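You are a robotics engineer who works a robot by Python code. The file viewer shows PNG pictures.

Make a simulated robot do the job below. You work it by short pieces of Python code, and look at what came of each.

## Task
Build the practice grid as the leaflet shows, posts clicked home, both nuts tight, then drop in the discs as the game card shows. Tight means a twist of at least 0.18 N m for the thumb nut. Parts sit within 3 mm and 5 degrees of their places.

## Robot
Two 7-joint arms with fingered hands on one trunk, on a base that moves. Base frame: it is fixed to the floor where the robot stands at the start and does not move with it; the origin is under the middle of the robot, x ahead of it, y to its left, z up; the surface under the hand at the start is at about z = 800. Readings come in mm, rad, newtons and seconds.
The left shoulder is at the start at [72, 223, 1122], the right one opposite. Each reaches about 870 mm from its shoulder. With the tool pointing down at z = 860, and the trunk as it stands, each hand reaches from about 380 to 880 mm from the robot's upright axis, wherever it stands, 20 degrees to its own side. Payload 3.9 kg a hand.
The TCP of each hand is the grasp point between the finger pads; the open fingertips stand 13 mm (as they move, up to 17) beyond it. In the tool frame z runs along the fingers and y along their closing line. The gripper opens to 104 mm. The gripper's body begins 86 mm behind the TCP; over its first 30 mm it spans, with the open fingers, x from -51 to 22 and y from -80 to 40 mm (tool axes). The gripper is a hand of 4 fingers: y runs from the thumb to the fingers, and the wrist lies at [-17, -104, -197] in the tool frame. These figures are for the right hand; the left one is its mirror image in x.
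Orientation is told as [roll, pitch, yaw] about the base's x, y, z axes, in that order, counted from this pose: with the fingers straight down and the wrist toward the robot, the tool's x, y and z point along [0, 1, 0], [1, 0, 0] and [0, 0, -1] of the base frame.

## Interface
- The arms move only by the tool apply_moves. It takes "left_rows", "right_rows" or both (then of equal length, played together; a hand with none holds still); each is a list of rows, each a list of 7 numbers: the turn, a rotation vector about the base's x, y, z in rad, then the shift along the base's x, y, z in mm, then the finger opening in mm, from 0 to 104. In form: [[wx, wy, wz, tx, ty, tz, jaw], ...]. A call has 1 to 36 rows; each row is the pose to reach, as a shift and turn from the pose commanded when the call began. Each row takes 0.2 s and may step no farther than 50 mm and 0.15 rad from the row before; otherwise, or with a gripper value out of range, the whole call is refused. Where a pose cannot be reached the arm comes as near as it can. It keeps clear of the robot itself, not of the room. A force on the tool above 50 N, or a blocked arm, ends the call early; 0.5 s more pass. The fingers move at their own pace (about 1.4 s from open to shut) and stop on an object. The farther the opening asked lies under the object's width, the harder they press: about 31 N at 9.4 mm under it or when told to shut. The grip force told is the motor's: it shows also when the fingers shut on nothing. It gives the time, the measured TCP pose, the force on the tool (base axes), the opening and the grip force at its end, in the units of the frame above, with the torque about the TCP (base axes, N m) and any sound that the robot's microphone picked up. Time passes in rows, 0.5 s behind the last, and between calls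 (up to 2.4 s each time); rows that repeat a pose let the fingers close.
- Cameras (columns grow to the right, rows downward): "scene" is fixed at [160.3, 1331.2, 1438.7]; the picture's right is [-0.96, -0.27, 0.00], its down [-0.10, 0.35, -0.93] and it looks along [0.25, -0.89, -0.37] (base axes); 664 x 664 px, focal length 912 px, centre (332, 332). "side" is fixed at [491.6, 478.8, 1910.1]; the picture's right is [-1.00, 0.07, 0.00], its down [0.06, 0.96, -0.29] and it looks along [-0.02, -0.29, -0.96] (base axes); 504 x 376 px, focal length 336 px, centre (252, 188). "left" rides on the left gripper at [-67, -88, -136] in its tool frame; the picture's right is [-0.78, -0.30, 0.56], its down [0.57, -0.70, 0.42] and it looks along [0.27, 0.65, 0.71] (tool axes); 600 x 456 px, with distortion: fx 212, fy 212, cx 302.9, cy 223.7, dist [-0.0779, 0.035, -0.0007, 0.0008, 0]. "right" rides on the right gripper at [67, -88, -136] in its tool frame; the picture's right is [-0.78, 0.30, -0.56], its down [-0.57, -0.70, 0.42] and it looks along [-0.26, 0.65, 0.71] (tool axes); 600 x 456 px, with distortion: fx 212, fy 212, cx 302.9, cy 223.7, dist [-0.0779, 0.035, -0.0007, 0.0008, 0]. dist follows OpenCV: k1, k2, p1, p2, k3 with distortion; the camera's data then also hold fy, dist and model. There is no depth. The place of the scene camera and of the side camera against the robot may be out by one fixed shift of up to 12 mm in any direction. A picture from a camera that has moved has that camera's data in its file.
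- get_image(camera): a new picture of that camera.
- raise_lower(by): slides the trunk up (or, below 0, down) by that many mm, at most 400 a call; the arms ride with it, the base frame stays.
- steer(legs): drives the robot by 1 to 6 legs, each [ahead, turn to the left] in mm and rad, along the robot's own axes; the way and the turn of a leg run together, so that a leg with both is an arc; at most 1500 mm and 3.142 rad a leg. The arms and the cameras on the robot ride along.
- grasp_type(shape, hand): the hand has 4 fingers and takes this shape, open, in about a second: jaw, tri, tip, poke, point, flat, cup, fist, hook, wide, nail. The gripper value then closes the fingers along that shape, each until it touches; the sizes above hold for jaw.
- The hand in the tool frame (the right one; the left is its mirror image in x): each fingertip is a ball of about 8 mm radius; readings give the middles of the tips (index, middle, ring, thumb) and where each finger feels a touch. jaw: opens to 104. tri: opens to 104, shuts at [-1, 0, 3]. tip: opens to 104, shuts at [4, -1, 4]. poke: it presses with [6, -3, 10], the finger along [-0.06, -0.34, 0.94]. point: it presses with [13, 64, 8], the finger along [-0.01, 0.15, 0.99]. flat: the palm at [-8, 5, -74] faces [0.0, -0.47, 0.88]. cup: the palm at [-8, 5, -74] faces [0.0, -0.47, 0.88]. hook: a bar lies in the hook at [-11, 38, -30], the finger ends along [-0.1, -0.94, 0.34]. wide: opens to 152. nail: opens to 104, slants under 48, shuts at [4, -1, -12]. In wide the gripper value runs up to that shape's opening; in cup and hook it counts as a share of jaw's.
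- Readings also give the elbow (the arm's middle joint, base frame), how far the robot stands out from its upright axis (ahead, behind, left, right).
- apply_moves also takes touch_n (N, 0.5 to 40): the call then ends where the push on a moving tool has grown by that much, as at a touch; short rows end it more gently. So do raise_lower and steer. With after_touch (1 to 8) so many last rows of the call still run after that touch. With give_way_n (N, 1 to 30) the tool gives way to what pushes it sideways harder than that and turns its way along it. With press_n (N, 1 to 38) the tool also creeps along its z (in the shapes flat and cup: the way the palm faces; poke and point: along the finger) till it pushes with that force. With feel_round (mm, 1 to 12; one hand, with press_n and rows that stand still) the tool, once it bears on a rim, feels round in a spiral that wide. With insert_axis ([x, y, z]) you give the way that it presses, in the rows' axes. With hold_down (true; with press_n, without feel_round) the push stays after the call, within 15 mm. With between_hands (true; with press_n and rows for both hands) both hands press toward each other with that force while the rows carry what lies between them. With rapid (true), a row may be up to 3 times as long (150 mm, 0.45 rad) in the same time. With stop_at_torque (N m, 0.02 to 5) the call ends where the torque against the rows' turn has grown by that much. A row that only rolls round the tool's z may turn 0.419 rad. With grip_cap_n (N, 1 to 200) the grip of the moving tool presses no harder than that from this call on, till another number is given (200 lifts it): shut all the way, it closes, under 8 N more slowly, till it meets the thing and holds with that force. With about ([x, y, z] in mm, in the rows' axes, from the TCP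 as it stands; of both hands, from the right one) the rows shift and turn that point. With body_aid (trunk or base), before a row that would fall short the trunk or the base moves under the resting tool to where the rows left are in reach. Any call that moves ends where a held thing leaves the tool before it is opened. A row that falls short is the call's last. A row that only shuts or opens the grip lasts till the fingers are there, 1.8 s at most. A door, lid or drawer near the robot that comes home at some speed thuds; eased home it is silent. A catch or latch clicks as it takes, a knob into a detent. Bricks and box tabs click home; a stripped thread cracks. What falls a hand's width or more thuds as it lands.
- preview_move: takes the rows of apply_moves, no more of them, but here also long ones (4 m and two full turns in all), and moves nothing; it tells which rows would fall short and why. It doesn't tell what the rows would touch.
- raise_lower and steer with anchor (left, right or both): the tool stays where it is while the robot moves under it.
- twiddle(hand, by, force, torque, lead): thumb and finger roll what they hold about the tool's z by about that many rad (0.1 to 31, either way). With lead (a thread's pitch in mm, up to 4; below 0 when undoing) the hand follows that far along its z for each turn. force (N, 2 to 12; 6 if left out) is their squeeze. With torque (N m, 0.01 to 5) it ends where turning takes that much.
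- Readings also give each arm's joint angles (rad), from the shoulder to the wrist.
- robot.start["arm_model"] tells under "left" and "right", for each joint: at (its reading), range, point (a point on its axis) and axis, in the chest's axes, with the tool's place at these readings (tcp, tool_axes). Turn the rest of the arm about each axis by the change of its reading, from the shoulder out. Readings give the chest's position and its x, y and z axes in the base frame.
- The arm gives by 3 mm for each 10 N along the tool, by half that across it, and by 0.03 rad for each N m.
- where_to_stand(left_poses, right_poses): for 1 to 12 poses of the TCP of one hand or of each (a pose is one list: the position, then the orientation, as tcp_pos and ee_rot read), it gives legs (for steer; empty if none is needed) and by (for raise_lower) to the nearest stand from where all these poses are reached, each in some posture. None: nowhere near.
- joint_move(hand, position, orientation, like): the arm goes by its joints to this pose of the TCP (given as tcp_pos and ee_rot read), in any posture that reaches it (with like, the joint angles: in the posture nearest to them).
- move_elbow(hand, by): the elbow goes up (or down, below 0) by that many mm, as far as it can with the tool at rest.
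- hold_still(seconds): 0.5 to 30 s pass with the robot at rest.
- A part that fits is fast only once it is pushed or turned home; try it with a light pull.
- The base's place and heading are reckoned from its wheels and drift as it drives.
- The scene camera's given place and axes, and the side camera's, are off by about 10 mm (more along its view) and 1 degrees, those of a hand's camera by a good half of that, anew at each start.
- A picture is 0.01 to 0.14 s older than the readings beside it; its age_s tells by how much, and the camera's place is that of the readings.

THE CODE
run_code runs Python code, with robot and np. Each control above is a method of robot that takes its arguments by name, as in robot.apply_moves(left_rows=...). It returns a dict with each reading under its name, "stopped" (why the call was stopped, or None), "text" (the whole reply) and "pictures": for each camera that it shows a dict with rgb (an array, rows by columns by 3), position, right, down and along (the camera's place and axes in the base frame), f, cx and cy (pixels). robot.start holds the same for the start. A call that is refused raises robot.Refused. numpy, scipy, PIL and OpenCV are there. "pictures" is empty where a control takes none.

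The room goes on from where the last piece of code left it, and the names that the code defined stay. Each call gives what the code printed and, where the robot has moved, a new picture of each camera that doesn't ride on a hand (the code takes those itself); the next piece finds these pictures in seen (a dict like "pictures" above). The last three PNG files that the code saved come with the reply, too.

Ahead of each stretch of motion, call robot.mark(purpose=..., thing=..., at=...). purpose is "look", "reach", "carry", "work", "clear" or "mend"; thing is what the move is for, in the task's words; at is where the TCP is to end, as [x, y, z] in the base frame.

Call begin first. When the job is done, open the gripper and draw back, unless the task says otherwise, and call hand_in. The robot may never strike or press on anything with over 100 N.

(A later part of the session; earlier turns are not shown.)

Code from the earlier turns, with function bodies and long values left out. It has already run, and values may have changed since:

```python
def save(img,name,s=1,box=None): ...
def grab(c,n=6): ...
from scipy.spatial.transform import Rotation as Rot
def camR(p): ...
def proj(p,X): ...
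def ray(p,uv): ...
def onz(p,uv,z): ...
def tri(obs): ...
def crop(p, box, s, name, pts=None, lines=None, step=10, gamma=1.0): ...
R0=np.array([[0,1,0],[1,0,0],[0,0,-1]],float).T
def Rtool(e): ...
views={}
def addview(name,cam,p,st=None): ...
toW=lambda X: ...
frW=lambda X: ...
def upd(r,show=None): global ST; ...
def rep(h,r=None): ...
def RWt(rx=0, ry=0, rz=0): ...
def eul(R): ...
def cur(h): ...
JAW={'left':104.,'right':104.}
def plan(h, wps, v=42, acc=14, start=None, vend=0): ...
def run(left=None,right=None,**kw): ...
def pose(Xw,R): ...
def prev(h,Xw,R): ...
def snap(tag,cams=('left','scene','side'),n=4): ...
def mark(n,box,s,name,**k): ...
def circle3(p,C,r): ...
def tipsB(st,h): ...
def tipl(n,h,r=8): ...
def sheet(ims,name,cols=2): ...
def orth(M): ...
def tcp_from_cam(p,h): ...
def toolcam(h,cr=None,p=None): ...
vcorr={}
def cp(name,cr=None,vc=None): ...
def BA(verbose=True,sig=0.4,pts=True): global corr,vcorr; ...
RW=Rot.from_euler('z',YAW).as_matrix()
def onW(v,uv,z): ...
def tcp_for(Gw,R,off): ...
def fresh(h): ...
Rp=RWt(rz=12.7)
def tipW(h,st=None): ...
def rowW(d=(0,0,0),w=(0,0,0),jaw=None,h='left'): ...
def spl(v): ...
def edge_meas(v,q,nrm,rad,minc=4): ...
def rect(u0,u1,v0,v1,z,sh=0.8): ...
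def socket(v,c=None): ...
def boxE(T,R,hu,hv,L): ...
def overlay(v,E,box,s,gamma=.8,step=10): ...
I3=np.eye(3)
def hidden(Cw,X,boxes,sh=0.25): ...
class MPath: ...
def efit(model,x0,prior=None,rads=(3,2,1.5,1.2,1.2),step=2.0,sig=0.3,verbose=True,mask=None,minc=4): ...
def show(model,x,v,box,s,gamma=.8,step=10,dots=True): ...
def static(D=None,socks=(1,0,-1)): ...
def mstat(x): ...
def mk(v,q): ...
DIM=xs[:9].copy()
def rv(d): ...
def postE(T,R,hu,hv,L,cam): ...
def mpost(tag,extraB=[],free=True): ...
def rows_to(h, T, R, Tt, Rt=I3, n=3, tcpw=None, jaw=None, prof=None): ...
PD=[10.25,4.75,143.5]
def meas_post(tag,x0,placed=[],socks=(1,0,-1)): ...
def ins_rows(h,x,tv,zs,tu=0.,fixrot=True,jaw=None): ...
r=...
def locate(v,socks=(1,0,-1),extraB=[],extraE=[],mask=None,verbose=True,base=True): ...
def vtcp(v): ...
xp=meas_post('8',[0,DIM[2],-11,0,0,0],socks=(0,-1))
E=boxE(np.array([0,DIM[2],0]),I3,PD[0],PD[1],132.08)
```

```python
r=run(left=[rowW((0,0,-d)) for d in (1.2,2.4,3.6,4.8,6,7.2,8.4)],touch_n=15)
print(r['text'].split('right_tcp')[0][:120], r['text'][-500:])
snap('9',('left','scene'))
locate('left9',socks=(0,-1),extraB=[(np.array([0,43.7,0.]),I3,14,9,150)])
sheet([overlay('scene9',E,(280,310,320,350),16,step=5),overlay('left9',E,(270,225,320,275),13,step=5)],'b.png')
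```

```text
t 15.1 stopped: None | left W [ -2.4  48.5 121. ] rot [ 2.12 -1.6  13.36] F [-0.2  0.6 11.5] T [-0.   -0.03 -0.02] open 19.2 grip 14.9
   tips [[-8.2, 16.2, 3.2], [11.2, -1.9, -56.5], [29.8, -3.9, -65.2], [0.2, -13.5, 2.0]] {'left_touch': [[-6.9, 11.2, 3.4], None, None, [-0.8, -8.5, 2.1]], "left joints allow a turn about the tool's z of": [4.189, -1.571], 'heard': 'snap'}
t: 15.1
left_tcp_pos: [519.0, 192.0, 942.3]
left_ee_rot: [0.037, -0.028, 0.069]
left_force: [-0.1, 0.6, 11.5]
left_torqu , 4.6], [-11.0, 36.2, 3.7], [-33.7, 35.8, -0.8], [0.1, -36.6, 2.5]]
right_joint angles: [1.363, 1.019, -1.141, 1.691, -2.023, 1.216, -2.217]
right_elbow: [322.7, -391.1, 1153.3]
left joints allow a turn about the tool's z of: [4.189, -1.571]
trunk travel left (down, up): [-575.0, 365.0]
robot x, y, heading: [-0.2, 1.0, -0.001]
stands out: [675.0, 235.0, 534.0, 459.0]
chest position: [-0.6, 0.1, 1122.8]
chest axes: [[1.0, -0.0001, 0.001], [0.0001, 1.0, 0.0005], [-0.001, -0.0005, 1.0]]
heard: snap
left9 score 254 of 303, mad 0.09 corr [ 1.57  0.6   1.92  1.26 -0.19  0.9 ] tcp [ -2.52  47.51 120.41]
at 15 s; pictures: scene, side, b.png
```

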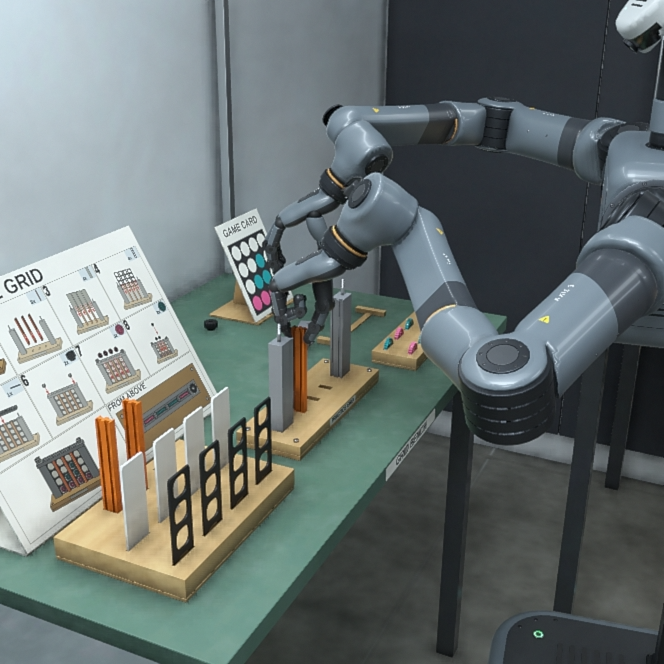

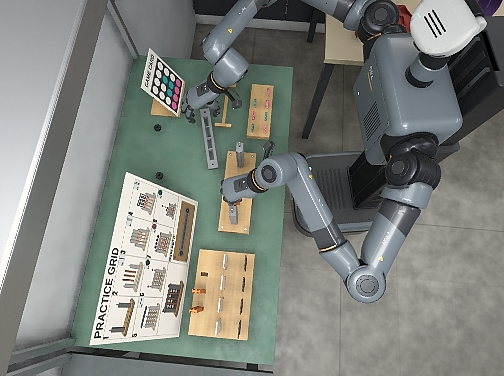

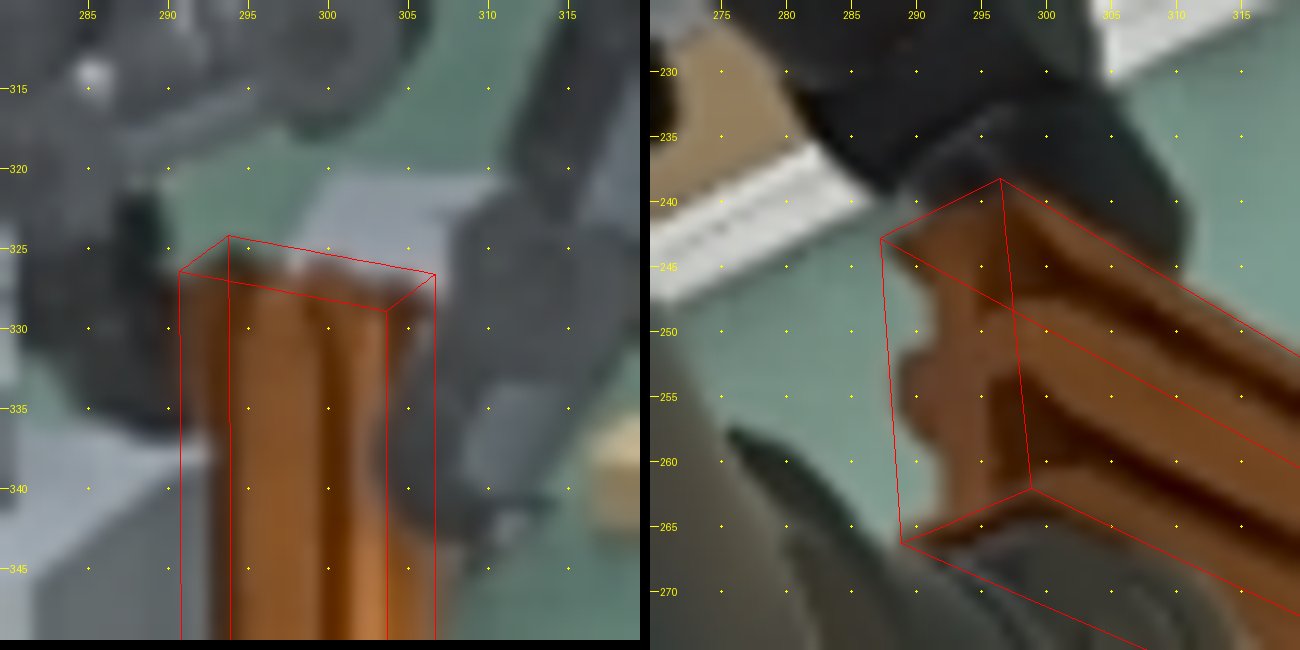

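```python
r=run(left=[rowW((0,0,d)) for d in (3.5,6.5,8.5,8.5)])
```

```text
t 16.0 stopped: None | left W [ -2.8  48.8 122.1] rot [ 2.18 -1.09 13.42] F [ 0.2 -0.7 -0.4] T [-0.01 -0.03 -0.02] open 19.1 grip 15.1
   tips [[-8.2, 16.2, 3.2], [11.2, -1.9, -56.5], [29.8, -3.9, -65.2], [0.2, -13.5, 2.0]] {'left_touch': [[-6.9, 11.0, 3.3], None, None, [-1.5, -7.9, 1.0]], "left joints allow a turn about the tool's z of": [4.189, -1.571]}
at 16 s; pictures: scene, side
```

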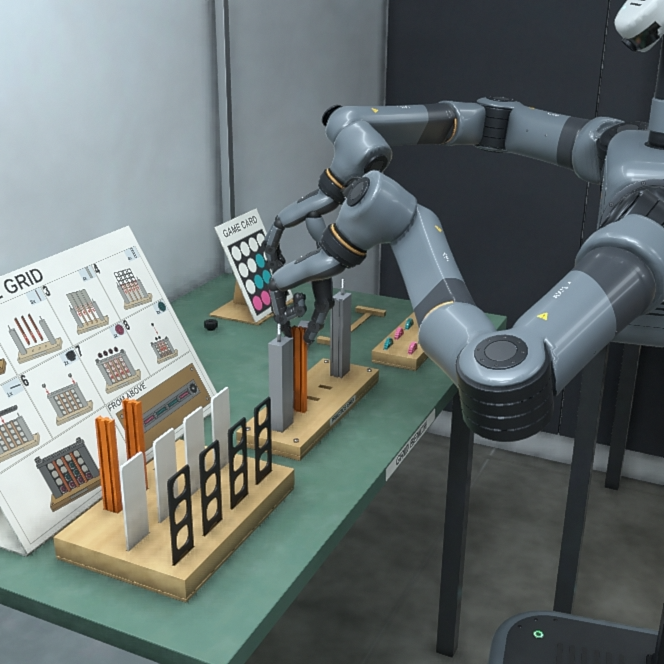

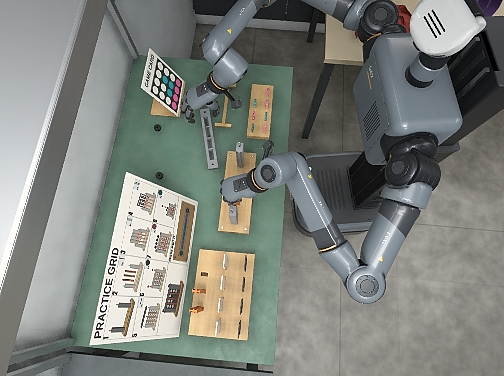

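```python
r=run(left=[rowW((0,0,d)) for d in (1.5,2.5,2.5)])
snap('10',('scene',))
sheet([overlay('scene9',E,(280,310,320,350),14,step=5),overlay('scene10',E,(280,310,320,350),14,step=5)],'b.png')
```

```text
t 16.7 stopped: None | left W [ -1.8  48.8 123.5] rot [ 2.41 -1.03 13.3 ] F [-0.3  0.1 -4.3] T [ 0.02 -0.01 -0.04] open 18.8 grip 14.8
   tips [[-7.6, 16.3, 4.8], [11.2, -1.9, -56.5], [29.8, -3.9, -65.2], [0.2, -13.5, 2.0]] {'left_touch': [[-6.9, 10.3, 3.3], None, None, [-1.8, -9.6, 2.1]], "left joints allow a turn about the tool's z of": [4.189, -1.571]}
at 17 s; pictures: scene, side, b.png
```

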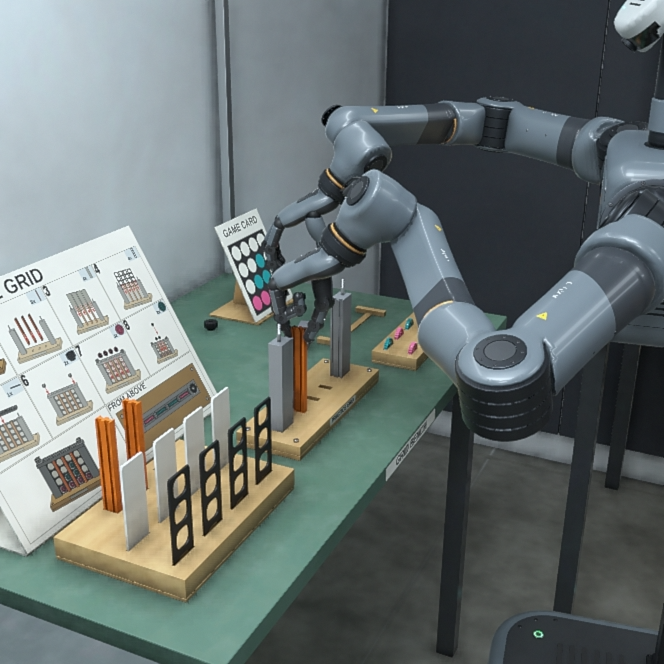

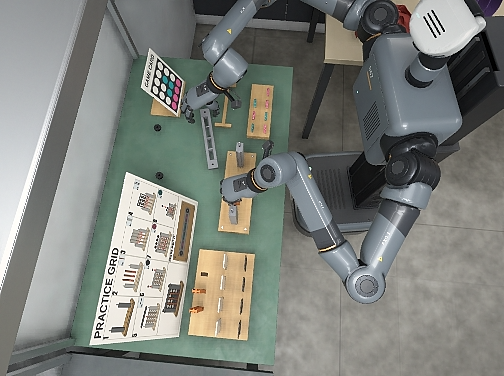

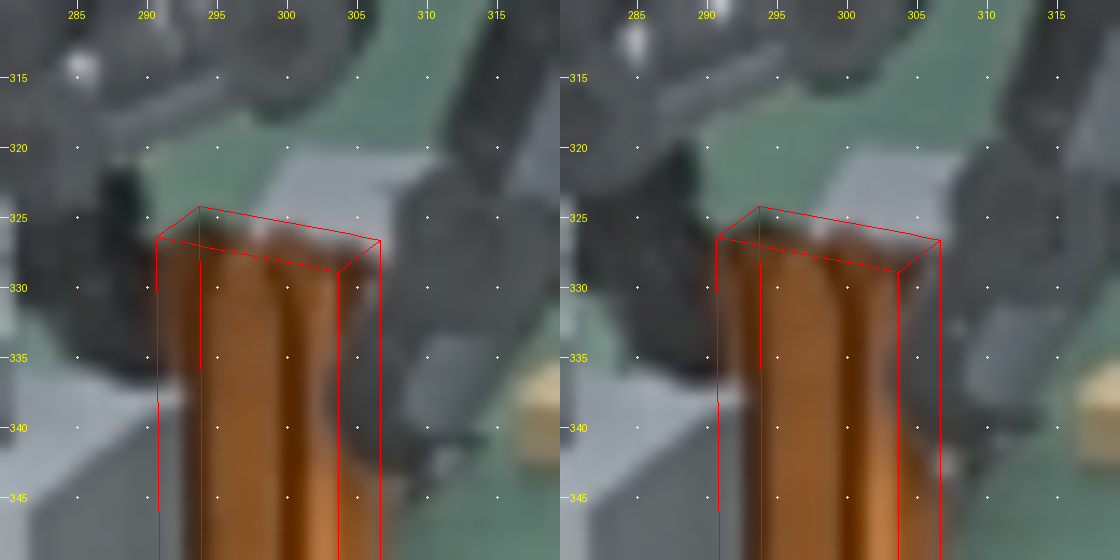

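```python
RK=np.array([-75.0,100.7,205.5,456.2,8.2])
PN=np.array([1.5,19.7,113.0])  # half thickness, half width, top height in the rack
WP=[np.array([10.6,240.3+60*i]) for i in range(4)]; KP=[np.array([-49.2,240.3+60*i]) for i in range(4)]; PP=[np.array([76.2,280.6+50*i]) for i in range(3)]
def rackmodel(RK=None,PN_=None,W=None,K=None,P=None,have=None):
    RK=globals()['RK'] if RK is None else RK; ht,hw,zt=PN if PN_ is None else PN_
    W=WP if W is None else W;K=KP if K is None else K;P=PP if P is None else P
    have=have or HAVE
    E=rect(*RK,sh=3); BX=[(np.array([(RK[0]+RK[1])/2,(RK[2]+RK[3])/2,-20]),I3,(RK[1]-RK[0])/2,(RK[3]-RK[2])/2,20+RK[4])]
    for nm,L in(('W',W),('K',K)):
        for i,c in enumerate(L):
            if nm+str(i+1) not in have: continue
            u,v=c[:2]; BX.append((np.array([u,v,0.]),I3,ht,hw,zt))
            E+=[((u-ht,v-hw+4,zt),(u-ht,v+hw-4,zt)),((u+ht,v-hw+4,zt),(u+ht,v+hw-4,zt)),((u-ht,v+hw,15),(u-ht,v+hw,zt-6)),((u+ht,v-hw,15),(u+ht,v-hw,zt-6))]
    for i,c in enumerate(P):
        if 'P'+str(i+1) not in have: continue
        u,v=c[:2]; BX.append((np.array([u,v,0.]),I3,PD[0],PD[1],127.8))
        E+=[((u-PD[0],v+PD[1],14),(u-PD[0],v+PD[1],122)),((u+PD[0],v-PD[1],14),(u+PD[0],v-PD[1],122)),((u-PD[0],v-PD[1],14),(u-PD[0],v-PD[1],122))]
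    return E,BX
HAVE={a+str(i) for a in'WK' for i in range(1,5)}|{'P1','P2','P3'}
VS2=['left0','left1','left2','left5']
def mr(x):
    vc={v:x[30+6*i:36+6*i] for i,v in enumerate(VS2)}; out=[]
    E,BX=rackmodel(x[:5],x[5:8],x[8:16].reshape(4,2),x[16:24].reshape(4,2),x[24:30].reshape(3,2)); E2,B2=static()
    for v in VS2: out+=[(v,A,B) for A,B in (E if v!='left5' else E[:4])+E2]
    out+=[('scene0',A,B) for A,B in E[:4]]
    return {**{v:cp(v,None,vc) for v in VS2},'scene0':cp('scene0')},out,BX+B2
x0=np.r_[RK,PN,np.ravel(WP),np.ravel(KP),np.ravel(PP),np.concatenate([vcorr.get(v,np.zeros(6)) for v in VS2])]
xr=efit(mr,x0,prior=lambda x:np.r_[(x[:30]-x0[:30])/1.5,x[30:]/np.tile([.0015]*3+[1.2]*3,4)],rads=(2.5,2,1.5,1.2),mask=mk)
print(xr[:8]);print(xr[8:30].reshape(-1,2)); print(xr[30:].reshape(-1,6)*[1000,1000,1000,1,1,1])
show(mr,xr,'left2',(270,220,600,456),4).save('a.png')
```

```text
left0 n 553 mad 0.09 {3: 0.5, 9: 0.4, 13: 0.4, 21: 0.8, 24: -0.8, 28: -0.9}
left1 n 574 mad 0.08 {88: -0.4, 118: -0.4}
left2 n 441 mad 0.11 {178: -0.4}
left5 n 400 mad 0.09 {}
scene0 n 15 mad 0.07 {}
[-75.33 100.47 205.81 455.95   8.35   1.44  18.9  112.31]
[[ 10.5  240.91]
 [ 10.56 300.93]
 [ 10.68 361.21]
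 [ 10.71 420.5 ]
 [-51.39 240.39]
 [-49.84 301.3 ]
 [-50.4  360.97]
 [-50.47 421.22]
 [ 76.   281.13]
 [ 76.23 331.41]
 [ 76.22 381.55]]
[[ 0.18  0.32  0.61 -0.4   0.21 -0.39]
 [-0.1   0.35  1.39  0.74  1.05  0.78]
 [-1.46  0.92  3.02  0.87  0.19  2.58]
 [ 0.52  0.01  1.75  1.03 -0.41  0.54]]
at 17 s; pictures: a.png
```

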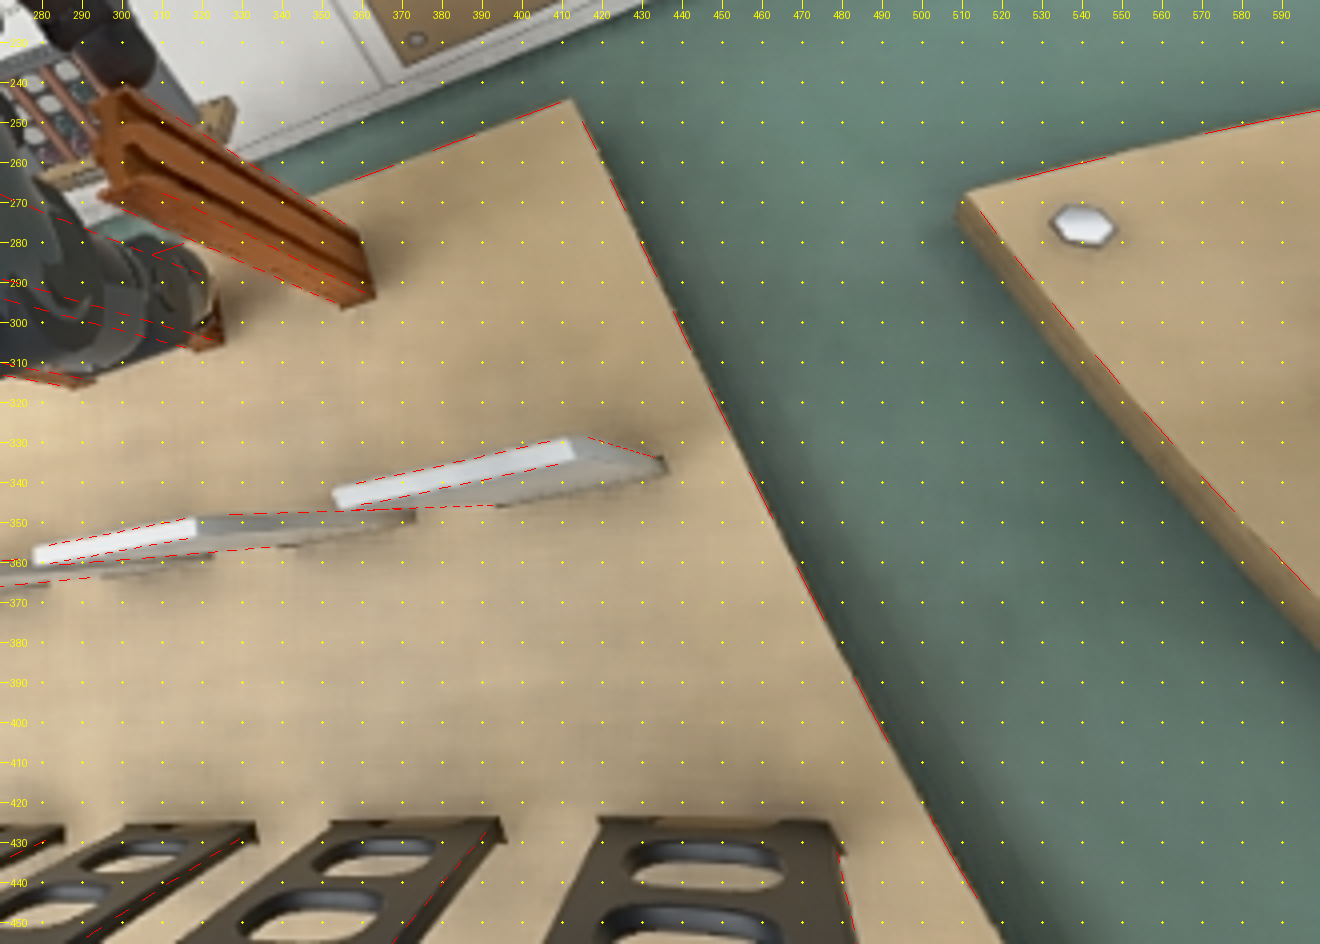

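```python
RK=xr[:5].copy(); PN=np.array([1.5,19.1,112.5]); WP=[np.array([10.6,241+60*i]) for i in range(4)]; KP=[np.array([-49.7,241+60*i]) for i in range(4)]; PP=[np.array([76.2,281.1+50.1*i]) for i in range(3)]
HAVE.discard('P1')
OFFP=(-4.0,0.9,3.0)
def go_post(i,start):
    g=tcp_for((*PP[i],117),Rp,OFFP); w0=toW(start[0])
    JAW['left']=36.
    a=[rowW((0,0,0),jaw=26),rowW((0,0,0),jaw=36)]
    b=plan('left',[dict(p=frW(w0+[0,0,52]),r=25,v=22),dict(p=frW((45,w0[1]+90,186)),R=Rp,r=40),dict(p=g+[0,0,52],r=30),dict(p=g,v=16)],v=42,acc=12,start=start)
    print((np.array(b)[:,3:6]@RW+w0).round(0).tolist())
    robot.mark(purpose='clear',thing='orange post',at=frW(w0+[0,0,52]).tolist())
    n=3
    return a,b,g
start=(frW((-2.5,47.9,124.8)),cur('left')[1])
a,b,g=go_post(1,start)
robot.mark(purpose='reach',thing='second orange post',at=g.tolist())
r=run(left=a+b)
def locate_rack(v,skip=()):
    E,BX=rackmodel(); return locate(v,extraE=E,extraB=BX,socks=())
snap('11',('left',)); m_,x_=locate_rack('left11')
print('target',toW(g)); show(m_,x_,'left11',(270,220,600,456),4).save('a.png')
```

```text
[[-3.0, 48.0, 135.0], [-2.0, 48.0, 156.0], [2.0, 57.0, 174.0], [16.0, 82.0, 180.0], [34.0, 117.0, 184.0], [47.0, 156.0, 184.0], [54.0, 197.0, 182.0], [60.0, 237.0, 179.0], [65.0, 275.0, 176.0], [70.0, 304.0, 174.0], [73.0, 324.0, 168.0], [74.0, 333.0, 155.0], [74.0, 335.0, 139.0], [74.0, 335.0, 126.0], [74.0, 335.0, 120.0]]
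t 22.1 stopped: None | left W [ 72.3 337.1 118.9] rot [-0.17 -0.29 12.85] F [-0.1  0.4  1. ] T [-0.01 -0.02  0.01] open 35.4 grip 0.1
   tips [[-8.9, 23.7, 3.9], [11.3, -4.1, -46.0], [29.7, -7.2, -53.6], [-0.5, -26.9, 2.6]] {"left joints allow a turn about the tool's z of": [1.222, -2.269]}
left11 score 317 of 438, mad 0.15 corr [ 2.24  2.25  3.71 -0.05 -0.05  2.79] tcp [ 73.12 338.54 118.02]
target [ 74.44 334.9  120.  ]
at 22 s; pictures: scene, side, a.png
```

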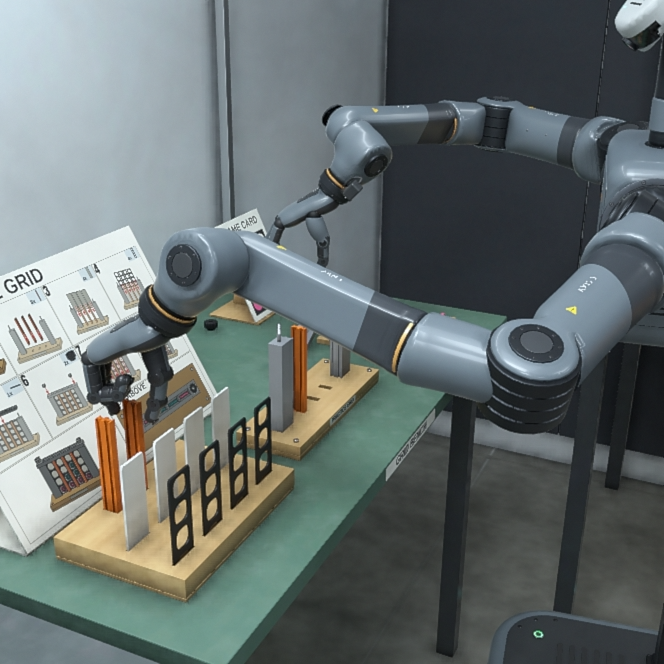

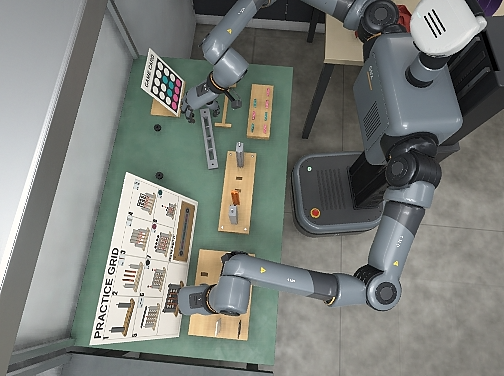

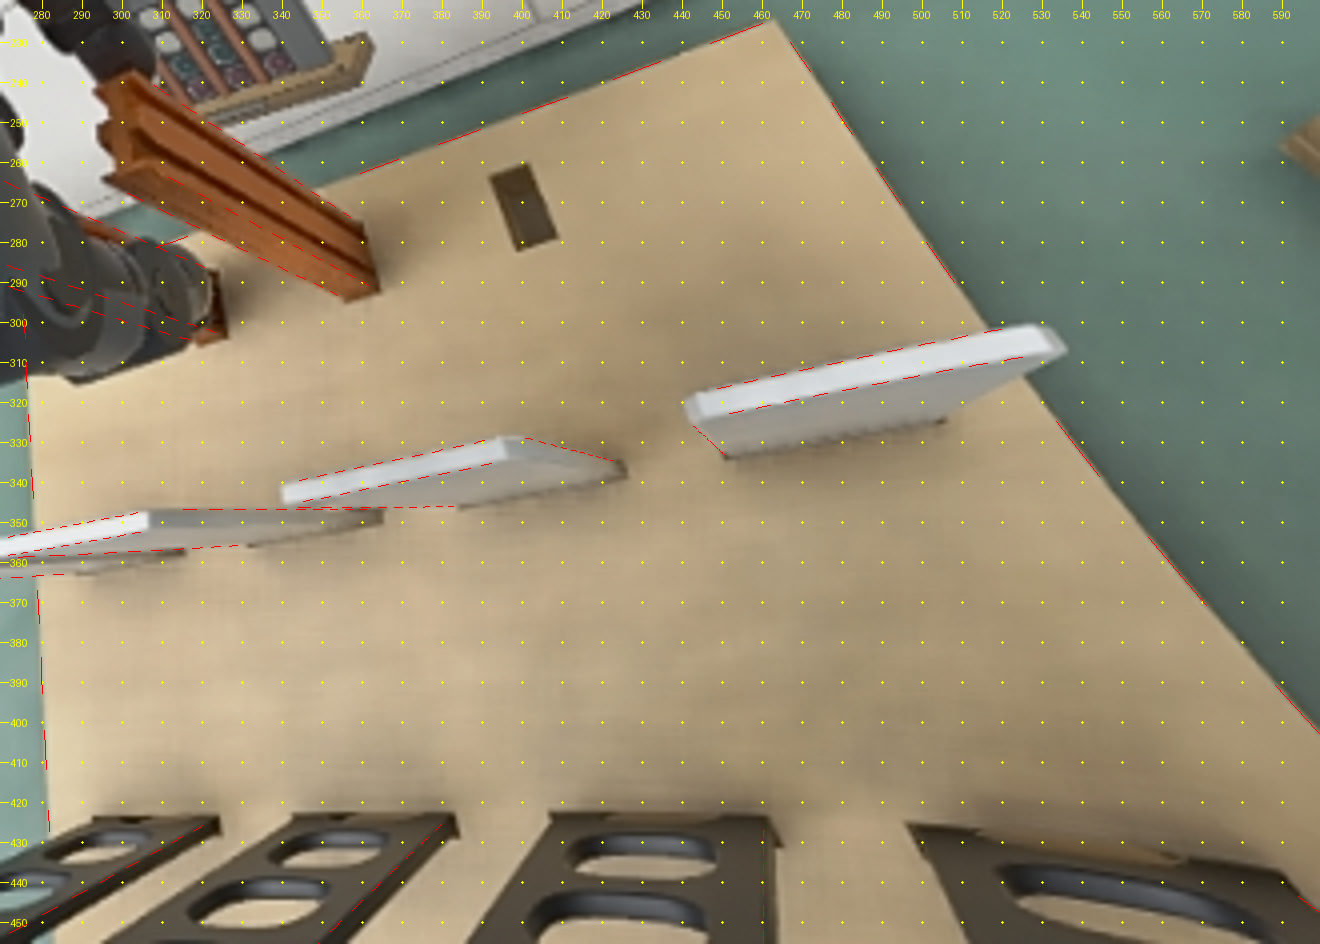

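```python
for t in '234':
    HAVE.add('P1'); E_,BX_=rackmodel(); HAVE.discard('P1'); E_=rackmodel()[0]
    locate('left'+t,extraE=E_,extraB=BX_,socks=()); print('   reading',toW(views['left'+t]['tcp']))
for t,x in(('5',[-0.23,38.86,12.85,-1.99,0.67,-0.5]),('6',[0.74,42.74,3.36,-0.54,-0.05,-0.26])):
    a,Ra=vtcp('left'+t); G=np.array(x[:3])+rv(x[3:])@[0,0,132.5]; print(t,'grasp point in tool',(frW(G)-a)@Ra)
a,Ra=vtcp('left11'); print('now post 2 in tool',(frW((*PP[1],117))-a)@Ra)
```

```text
left2 score 267 of 376, mad 0.14 corr [-0.11  1.5   3.24  1.01 -0.07  2.7 ] tcp [ 75.29 286.33 118.6 ]
   reading [ 74.97 285.62 119.8 ]
left3 score 263 of 375, mad 0.16 corr [1.99 1.26 2.96 0.27 0.26 3.22] tcp [ 76.81 285.39 118.53]
   reading [ 76.69 284.99 120.4 ]
left4 score 271 of 386, mad 0.15 corr [ 0.64  2.78  2.19  0.65 -0.02  1.34] tcp [ 75.94 286.44 131.8 ]
   reading [ 76.17 285.72 132.1 ]
5 grasp point in tool [-4.82  1.05  2.65]
6 grasp point in tool [-4.39  1.56  2.49]
now post 2 in tool [-7.84  1.35  1.07]
at 22 s; pictures: none, as the robot has not moved
```

```python
GP=np.array([-4.5,1.2,2.6])
def pick_post(i,v,sv,name):
    a,Ra=vtcp(v); d=toW(frW((*PP[i],117))-Ra@GP)-toW(a); print('shift',d)
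    r=run(left=[rowW(d*.7,jaw=32),rowW(d,jaw=27),rowW(d,jaw=6)],grip_cap_n=15)
    if r['stopped'] or not 15<r['left_opening']<23: return False
    HAVE.discard('P%d'%(i+1))
    w0=toW(a)+d; st=(frW(w0),Ra); off=w0[:2]-PP[i]
    end=np.r_[off+[0,sv],w0[2]+16+6]
    robot.mark(purpose='carry',thing=name,at=frW(end-[0,0,18]).tolist())
    rows=plan('left',[dict(p=frW(w0+[0,0,48]),r=16,v=16),dict(p=frW((58,end[1]+18,164)),r=45),dict(p=frW(end))],v=38,acc=9,start=st)
    print((np.array(rows)[:,3:6]@RW+w0).round(0).tolist())
    r=run(left=rows); return True
if pick_post(1,'left11',0,'second orange post'):
    snap('12',('left','scene'))
    xp=meas_post('12',[0,0,6,0,0,0],placed=[1],socks=(-1,))
```

```text
shift [ 0.88 -3.22  1.55]
t 23.6 stopped: None | left W [ 75.8 335.3 120.4] rot [-0.23 -0.4  12.73] F [ 0.5 -0.   0.6] T [-0.02 -0.02  0.03] open 20.1 grip 15.0
   tips [[-7.2, 14.2, 2.8], [10.5, -4.3, -51.1], [30.4, -6.4, -58.7], [1.6, -15.7, 2.5]] {'left_touch': [[-7.0, 9.0, 3.3], None, None, [-1.0, -9.5, 2.0]], "left joints allow a turn about the tool's z of": [1.222, -2.269]}
[[74.0, 335.0, 127.0], [74.0, 335.0, 142.0], [74.0, 335.0, 158.0], [73.0, 322.0, 167.0], [72.0, 298.0, 167.0], [70.0, 265.0, 167.0], [69.0, 228.0, 166.0], [67.0, 191.0, 166.0], [65.0, 154.0, 166.0], [63.0, 118.0, 165.0], [61.0, 81.0, 165.0], [57.0, 47.0, 163.0], [43.0, 24.0, 158.0], [25.0, 13.0, 152.0], [11.0, 8.0, 146.0], [2.0, 5.0, 143.0], [-2.0, 4.0, 142.0]]
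t 27.3 stopped: None | left W [ -1.4   3.3 141.5] rot [ 0.    0.   12.45] F [ 0.  -0.1  0. ] T [ 0.01 -0.02  0.01] open 19.0 grip 15.3
   tips [[-7.2, 14.2, 2.8], [10.8, -3.6, -57.2], [30.2, -4.8, -63.9], [-0.6, -15.9, 2.2]] {'left_touch': [[-7.3, 9.2, 3.4], None, None, [-2.2, -10.9, 2.4]], "left joints allow a turn about the tool's z of": [4.189, -1.571]}
left12 score 255 of 300, mad 0.08 corr [ 0.9   2.08  1.88  1.35 -1.39  0.8 ] tcp [ -2.11   1.99 142.16]
left12 n 84 mad 0.08 {3: 0.4}
scene12 n 43 mad 0.05 {6: 1.2}
post [ -2.17  -1.52   4.35  -0.17   0.28  -2.53  10.28   4.81 143.5 ] sd [0.11 0.13 0.26 0.11 0.09 0.42]
at 27 s; pictures: scene, side, a.png
```

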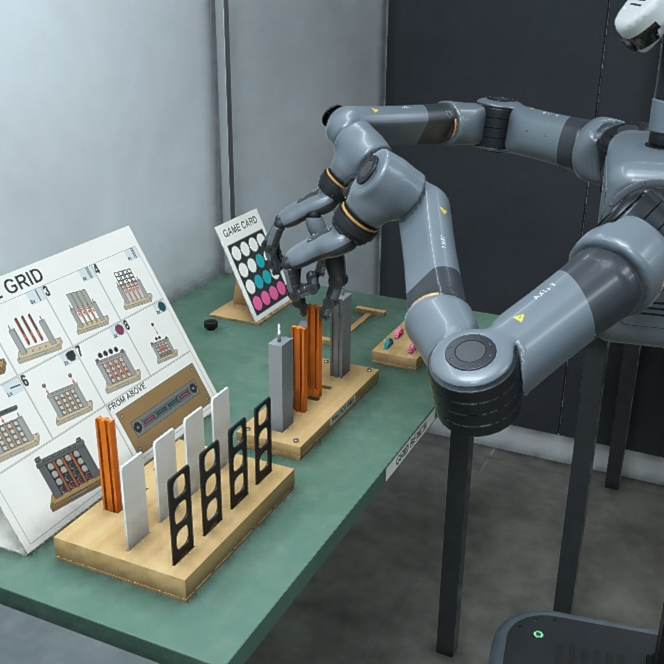

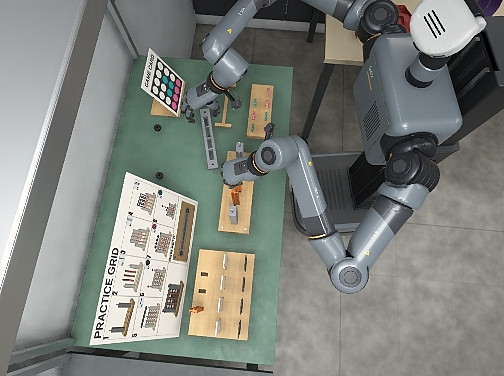

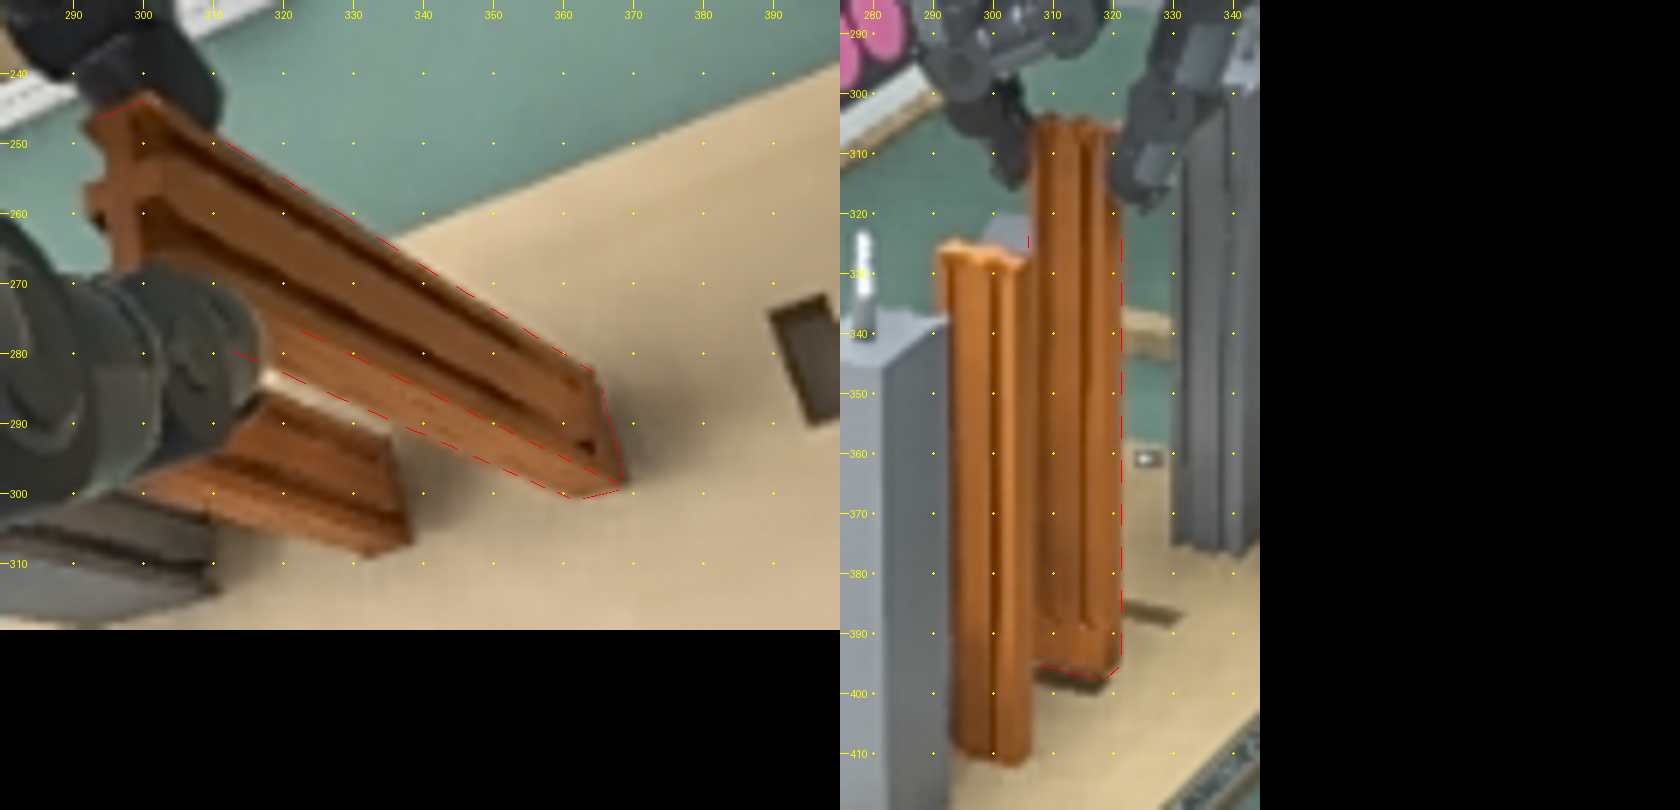

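```python
def seat_post(xp,sv,name):
    robot.mark(purpose='work',thing=name,at=(cur('left')[0]-[0,0,xp[2]+13]).tolist())
    x=np.array(xp[:6]); x[3:5]*=0.5
    z0=toW(cur('left')[0])[2]
    r=run(left=ins_rows('left',x,sv,[min(xp[2]-1,3.5),1.8,0,-2.5,-6,-9.5]),touch_n=4)
    if r['stopped']: print('stopped early'); return False
    r=run(left=[rowW((0,0,-d)) for d in (2,3.5,5,6.5,8,9.5,11)],touch_n=14)
    if 'snap' not in str(r.get('heard')): print('no snap'); return False
    up=1.0*(np.array(r['left_force'])[2]+4)*0.66
    r=run(left=[rowW((0,0,d)) for d in (up*.45,up*.85,up,up)])
    return True
ok=seat_post(xp,0,'second orange post')
snap('13',('left','scene'))
E=boxE(np.array([0,0,0]),I3,PD[0],PD[1],131)
locate('left13',socks=(-1,),extraB=[(np.array([0,0,0.]),I3,14,9,150),(np.array([0,43.7,0.]),I3,11,5,131)])
sheet([overlay('scene13',E,(290,295,330,335),14,step=5),overlay('left13',E,(280,230,390,320),7)],'b.png')
```

```text
t 29.1 stopped: stopped in row 6 (left hand): the force on the tool changed by as much as was asked; the commanded pose now lies on the row's line, as far along as the tool got | left W [  2.2   3.2 136. ] rot [-0.11 -0.4  15.2 ] F [ 0.  -0.1  0.1] T [-0.03  0.   -0.03] open 19.3 grip 15.2
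   tips [[-7.2, 14.2, 2.8], [10.8, -3.6, -57.2], [30.2, -4.8, -63.9], [-0.6, -15.9, 2.2]] {'left_touch': [[-6.9, 8.7, 3.4], None, None, [-2.1, -10.7, 1.2]], "left joints allow a turn about the tool's z of": [4.363, -1.571], 'stopped in row 6 (left hand)': "the force on the tool changed by as much as was asked; the commanded pose now lies on the row's line, as far along as the tool got"}
stopped early
left13 score 232 of 277, mad 0.09 corr [ 0.09  1.68  3.09  1.15 -1.31  0.55] tcp [  0.74   2.29 135.85]
at 29 s; pictures: scene, side, b.png
```

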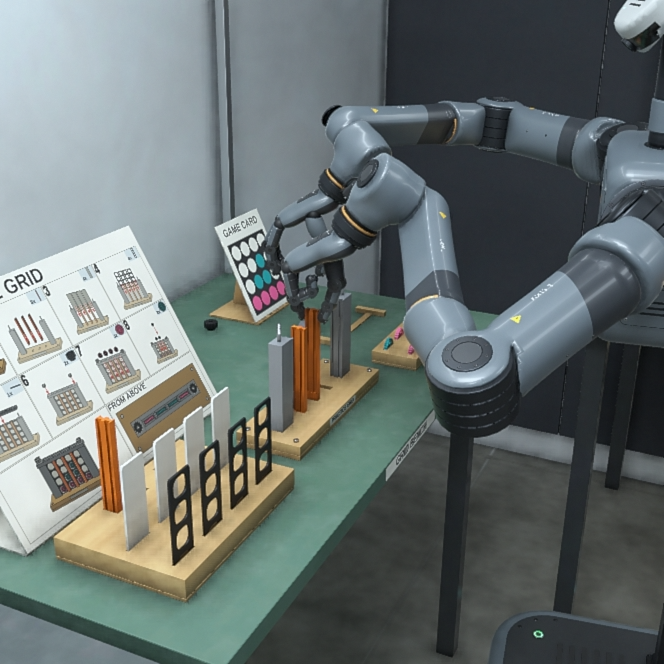

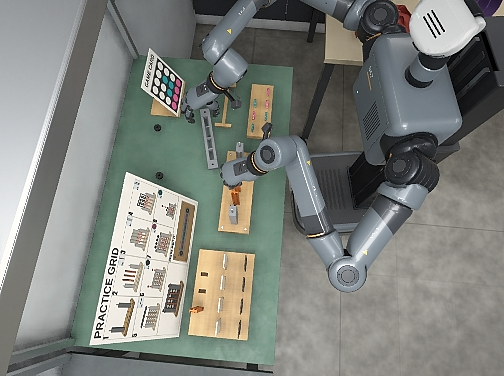

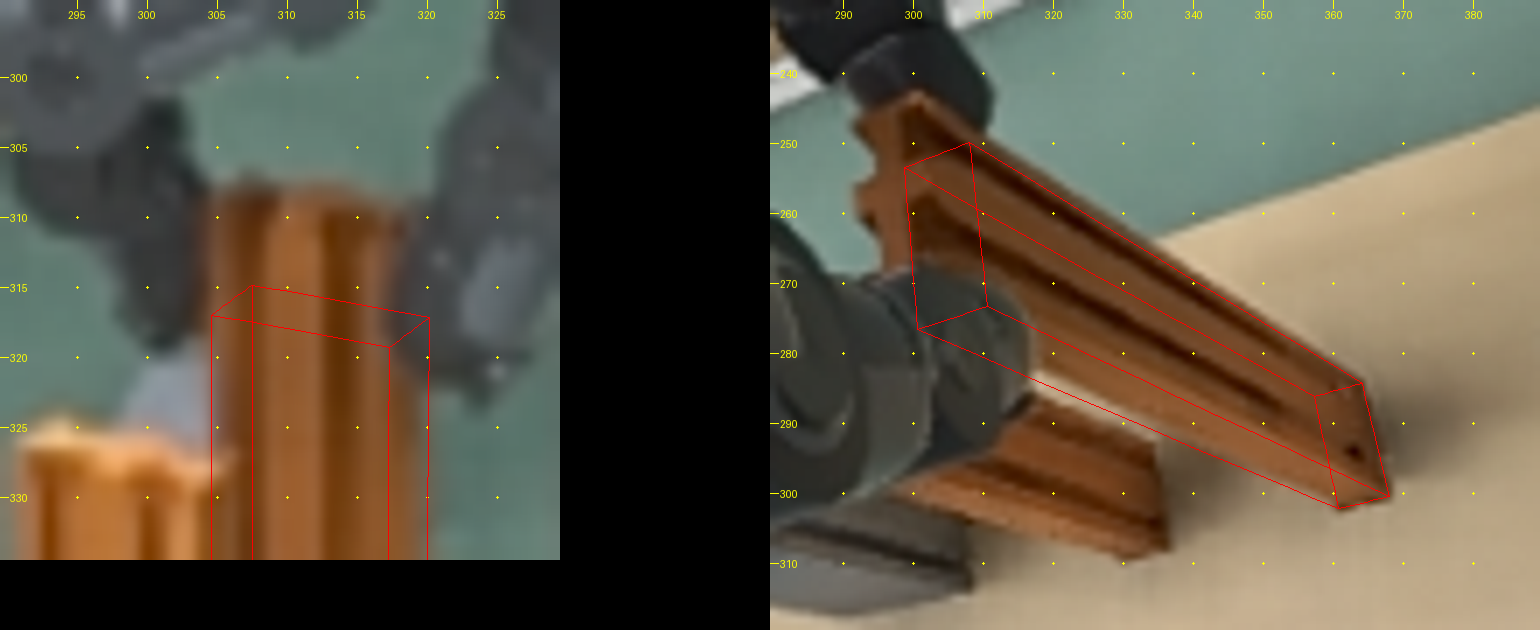

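```python
xp=meas_post('13',[0.7,-0.5,-0.5,0,0,0],placed=[1],socks=(-1,))
S=rect(-DIM[3],DIM[3],-DIM[4],DIM[4],0,0)
sheet([crop(cp('left13'),(350,275,380,310),20,None,step=5,gamma=.7),overlay('left13',S,(350,275,380,310),20,step=5),crop(cp('scene13'),(297,380,327,410),20,None,step=5,gamma=.7),overlay('scene13',S,(297,380,327,410),20,step=5)],'b.png')
```

```text
left13 score 232 of 277, mad 0.09 corr [ 0.09  1.68  3.09  1.15 -1.31  0.55] tcp [  0.74   2.29 135.85]
left13 n 75 mad 0.08 {}
scene13 n 36 mad 0.06 {6: 0.4}
post [  0.57  -0.14  -0.5    0.41   0.32  -0.03  10.27   4.78 143.5 ] sd [0.13 0.17 5.   0.13 0.1  0.42]
at 29 s; pictures: a.png, b.png
```

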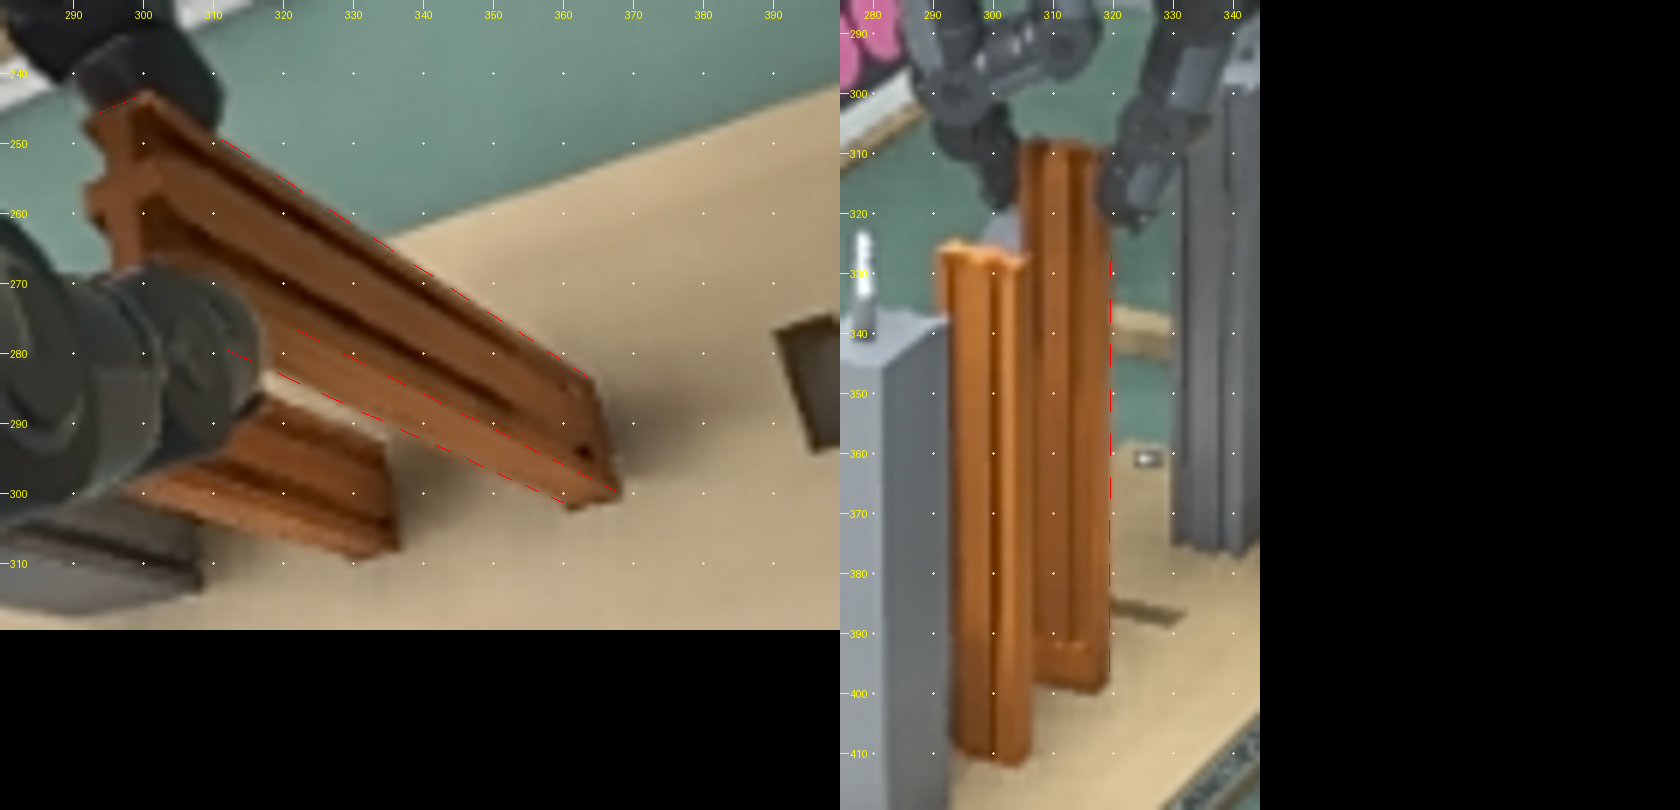

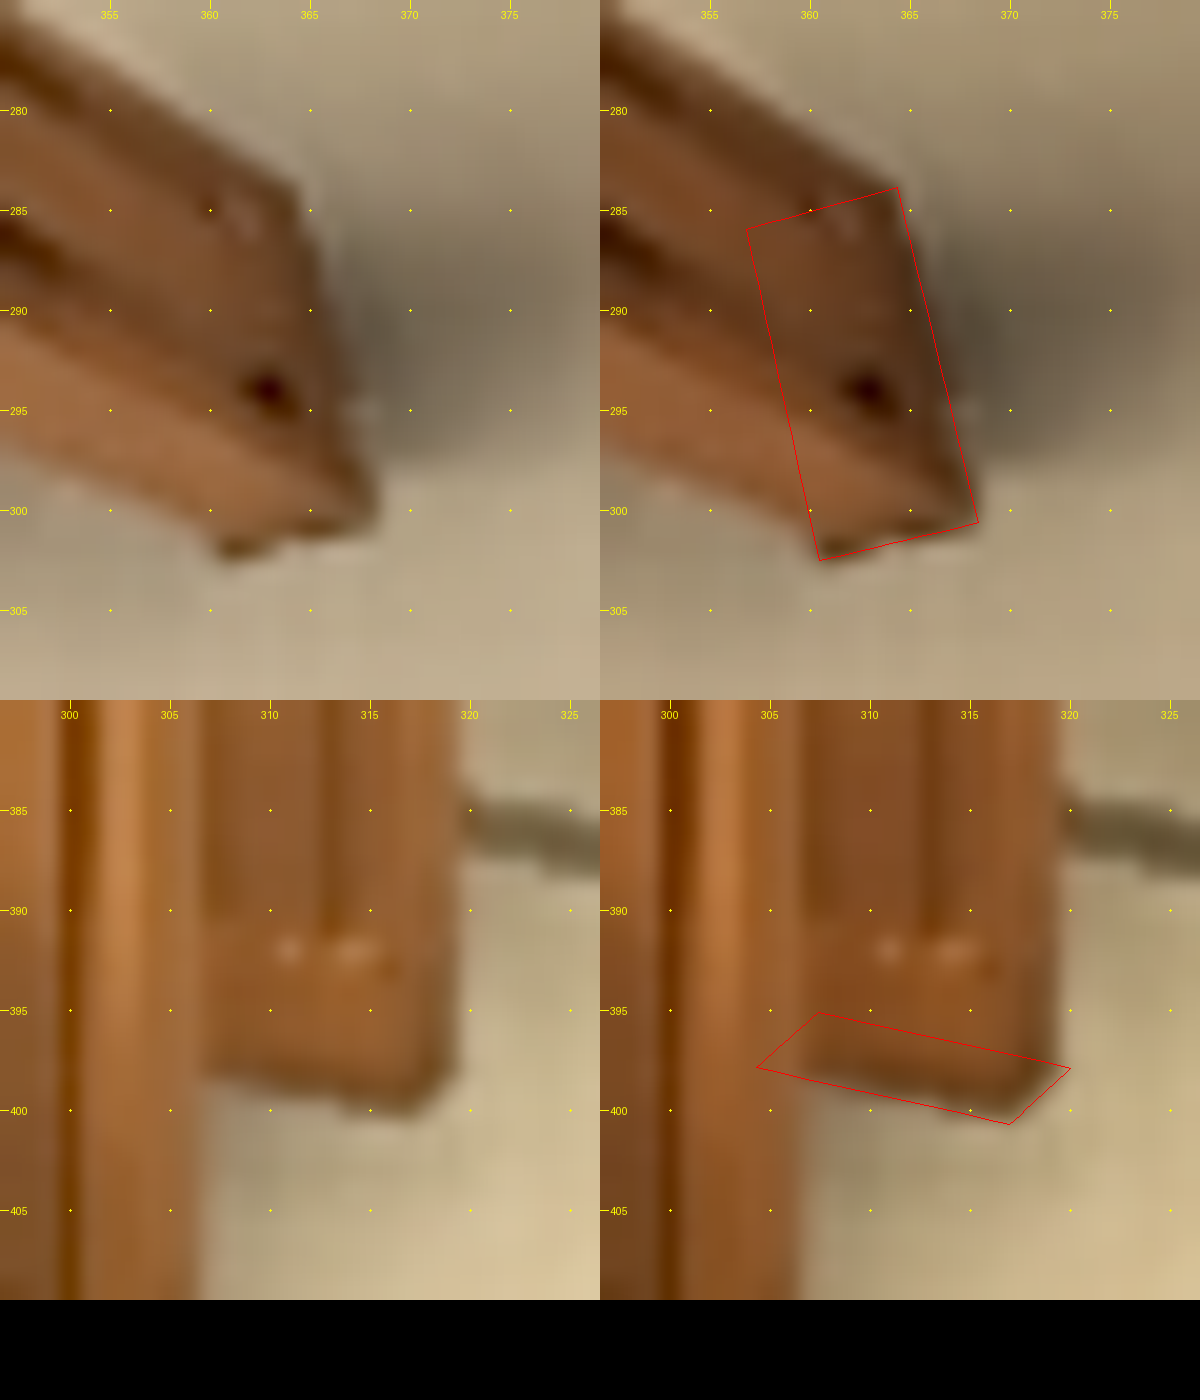

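```python
r=run(left=[rowW((-0.9,0.3,0.2)),rowW((-0.9,0.4,-1.5)),rowW((-0.9,0.5,-4)),rowW((-1,0.6,-6.5)),rowW((-1.1,0.7,-9))],touch_n=5)
def press_home():
    r=run(left=[rowW((0,0,-d)) for d in (2,3.5,5,6.5,8,9.5,11)],touch_n=14)
    return r
if not r['stopped']: r=press_home()
snap('14',('left','scene'))
locate('left14',socks=(-1,),extraB=[(np.array([0,0,0.]),I3,14,9,150),(np.array([0,43.7,0.]),I3,11,5,131)])
sheet([overlay('scene14',E,(290,295,330,335),14,step=5),overlay('left14',E,(280,230,390,320),7)],'b.png')
```

```text
t 30.6 stopped: stopped in row 5 (left hand): the force on the tool changed by as much as was asked; the commanded pose now lies on the row's line, as far along as the tool got | left W [ -0.3   4.2 136.5] rot [-0.11 -0.4  15.2 ] F [0.2 0.  0.6] T [-0.01 -0.   -0.03] open 20.9 grip 14.7
   tips [[-7.2, 14.2, 2.8], [10.8, -3.6, -57.2], [30.2, -4.8, -63.9], [-0.3, -16.2, 1.6]] {'left_touch': [[-7.3, 9.6, 3.6], None, None, [-1.8, -10.1, 1.5]], "left joints allow a turn about the tool's z of": [4.363, -1.571], 'stopped in row 5 (left hand)': "the force on the tool changed by as much as was asked; the commanded pose now lies on the row's line, as far along as the tool got"}
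left14 score 236 of 280, mad 0.10 corr [ 1.82  0.7   2.82  0.75 -0.35  0.49] tcp [  0.29   3.23 136.55]
at 31 s; pictures: scene, side, b.png
```

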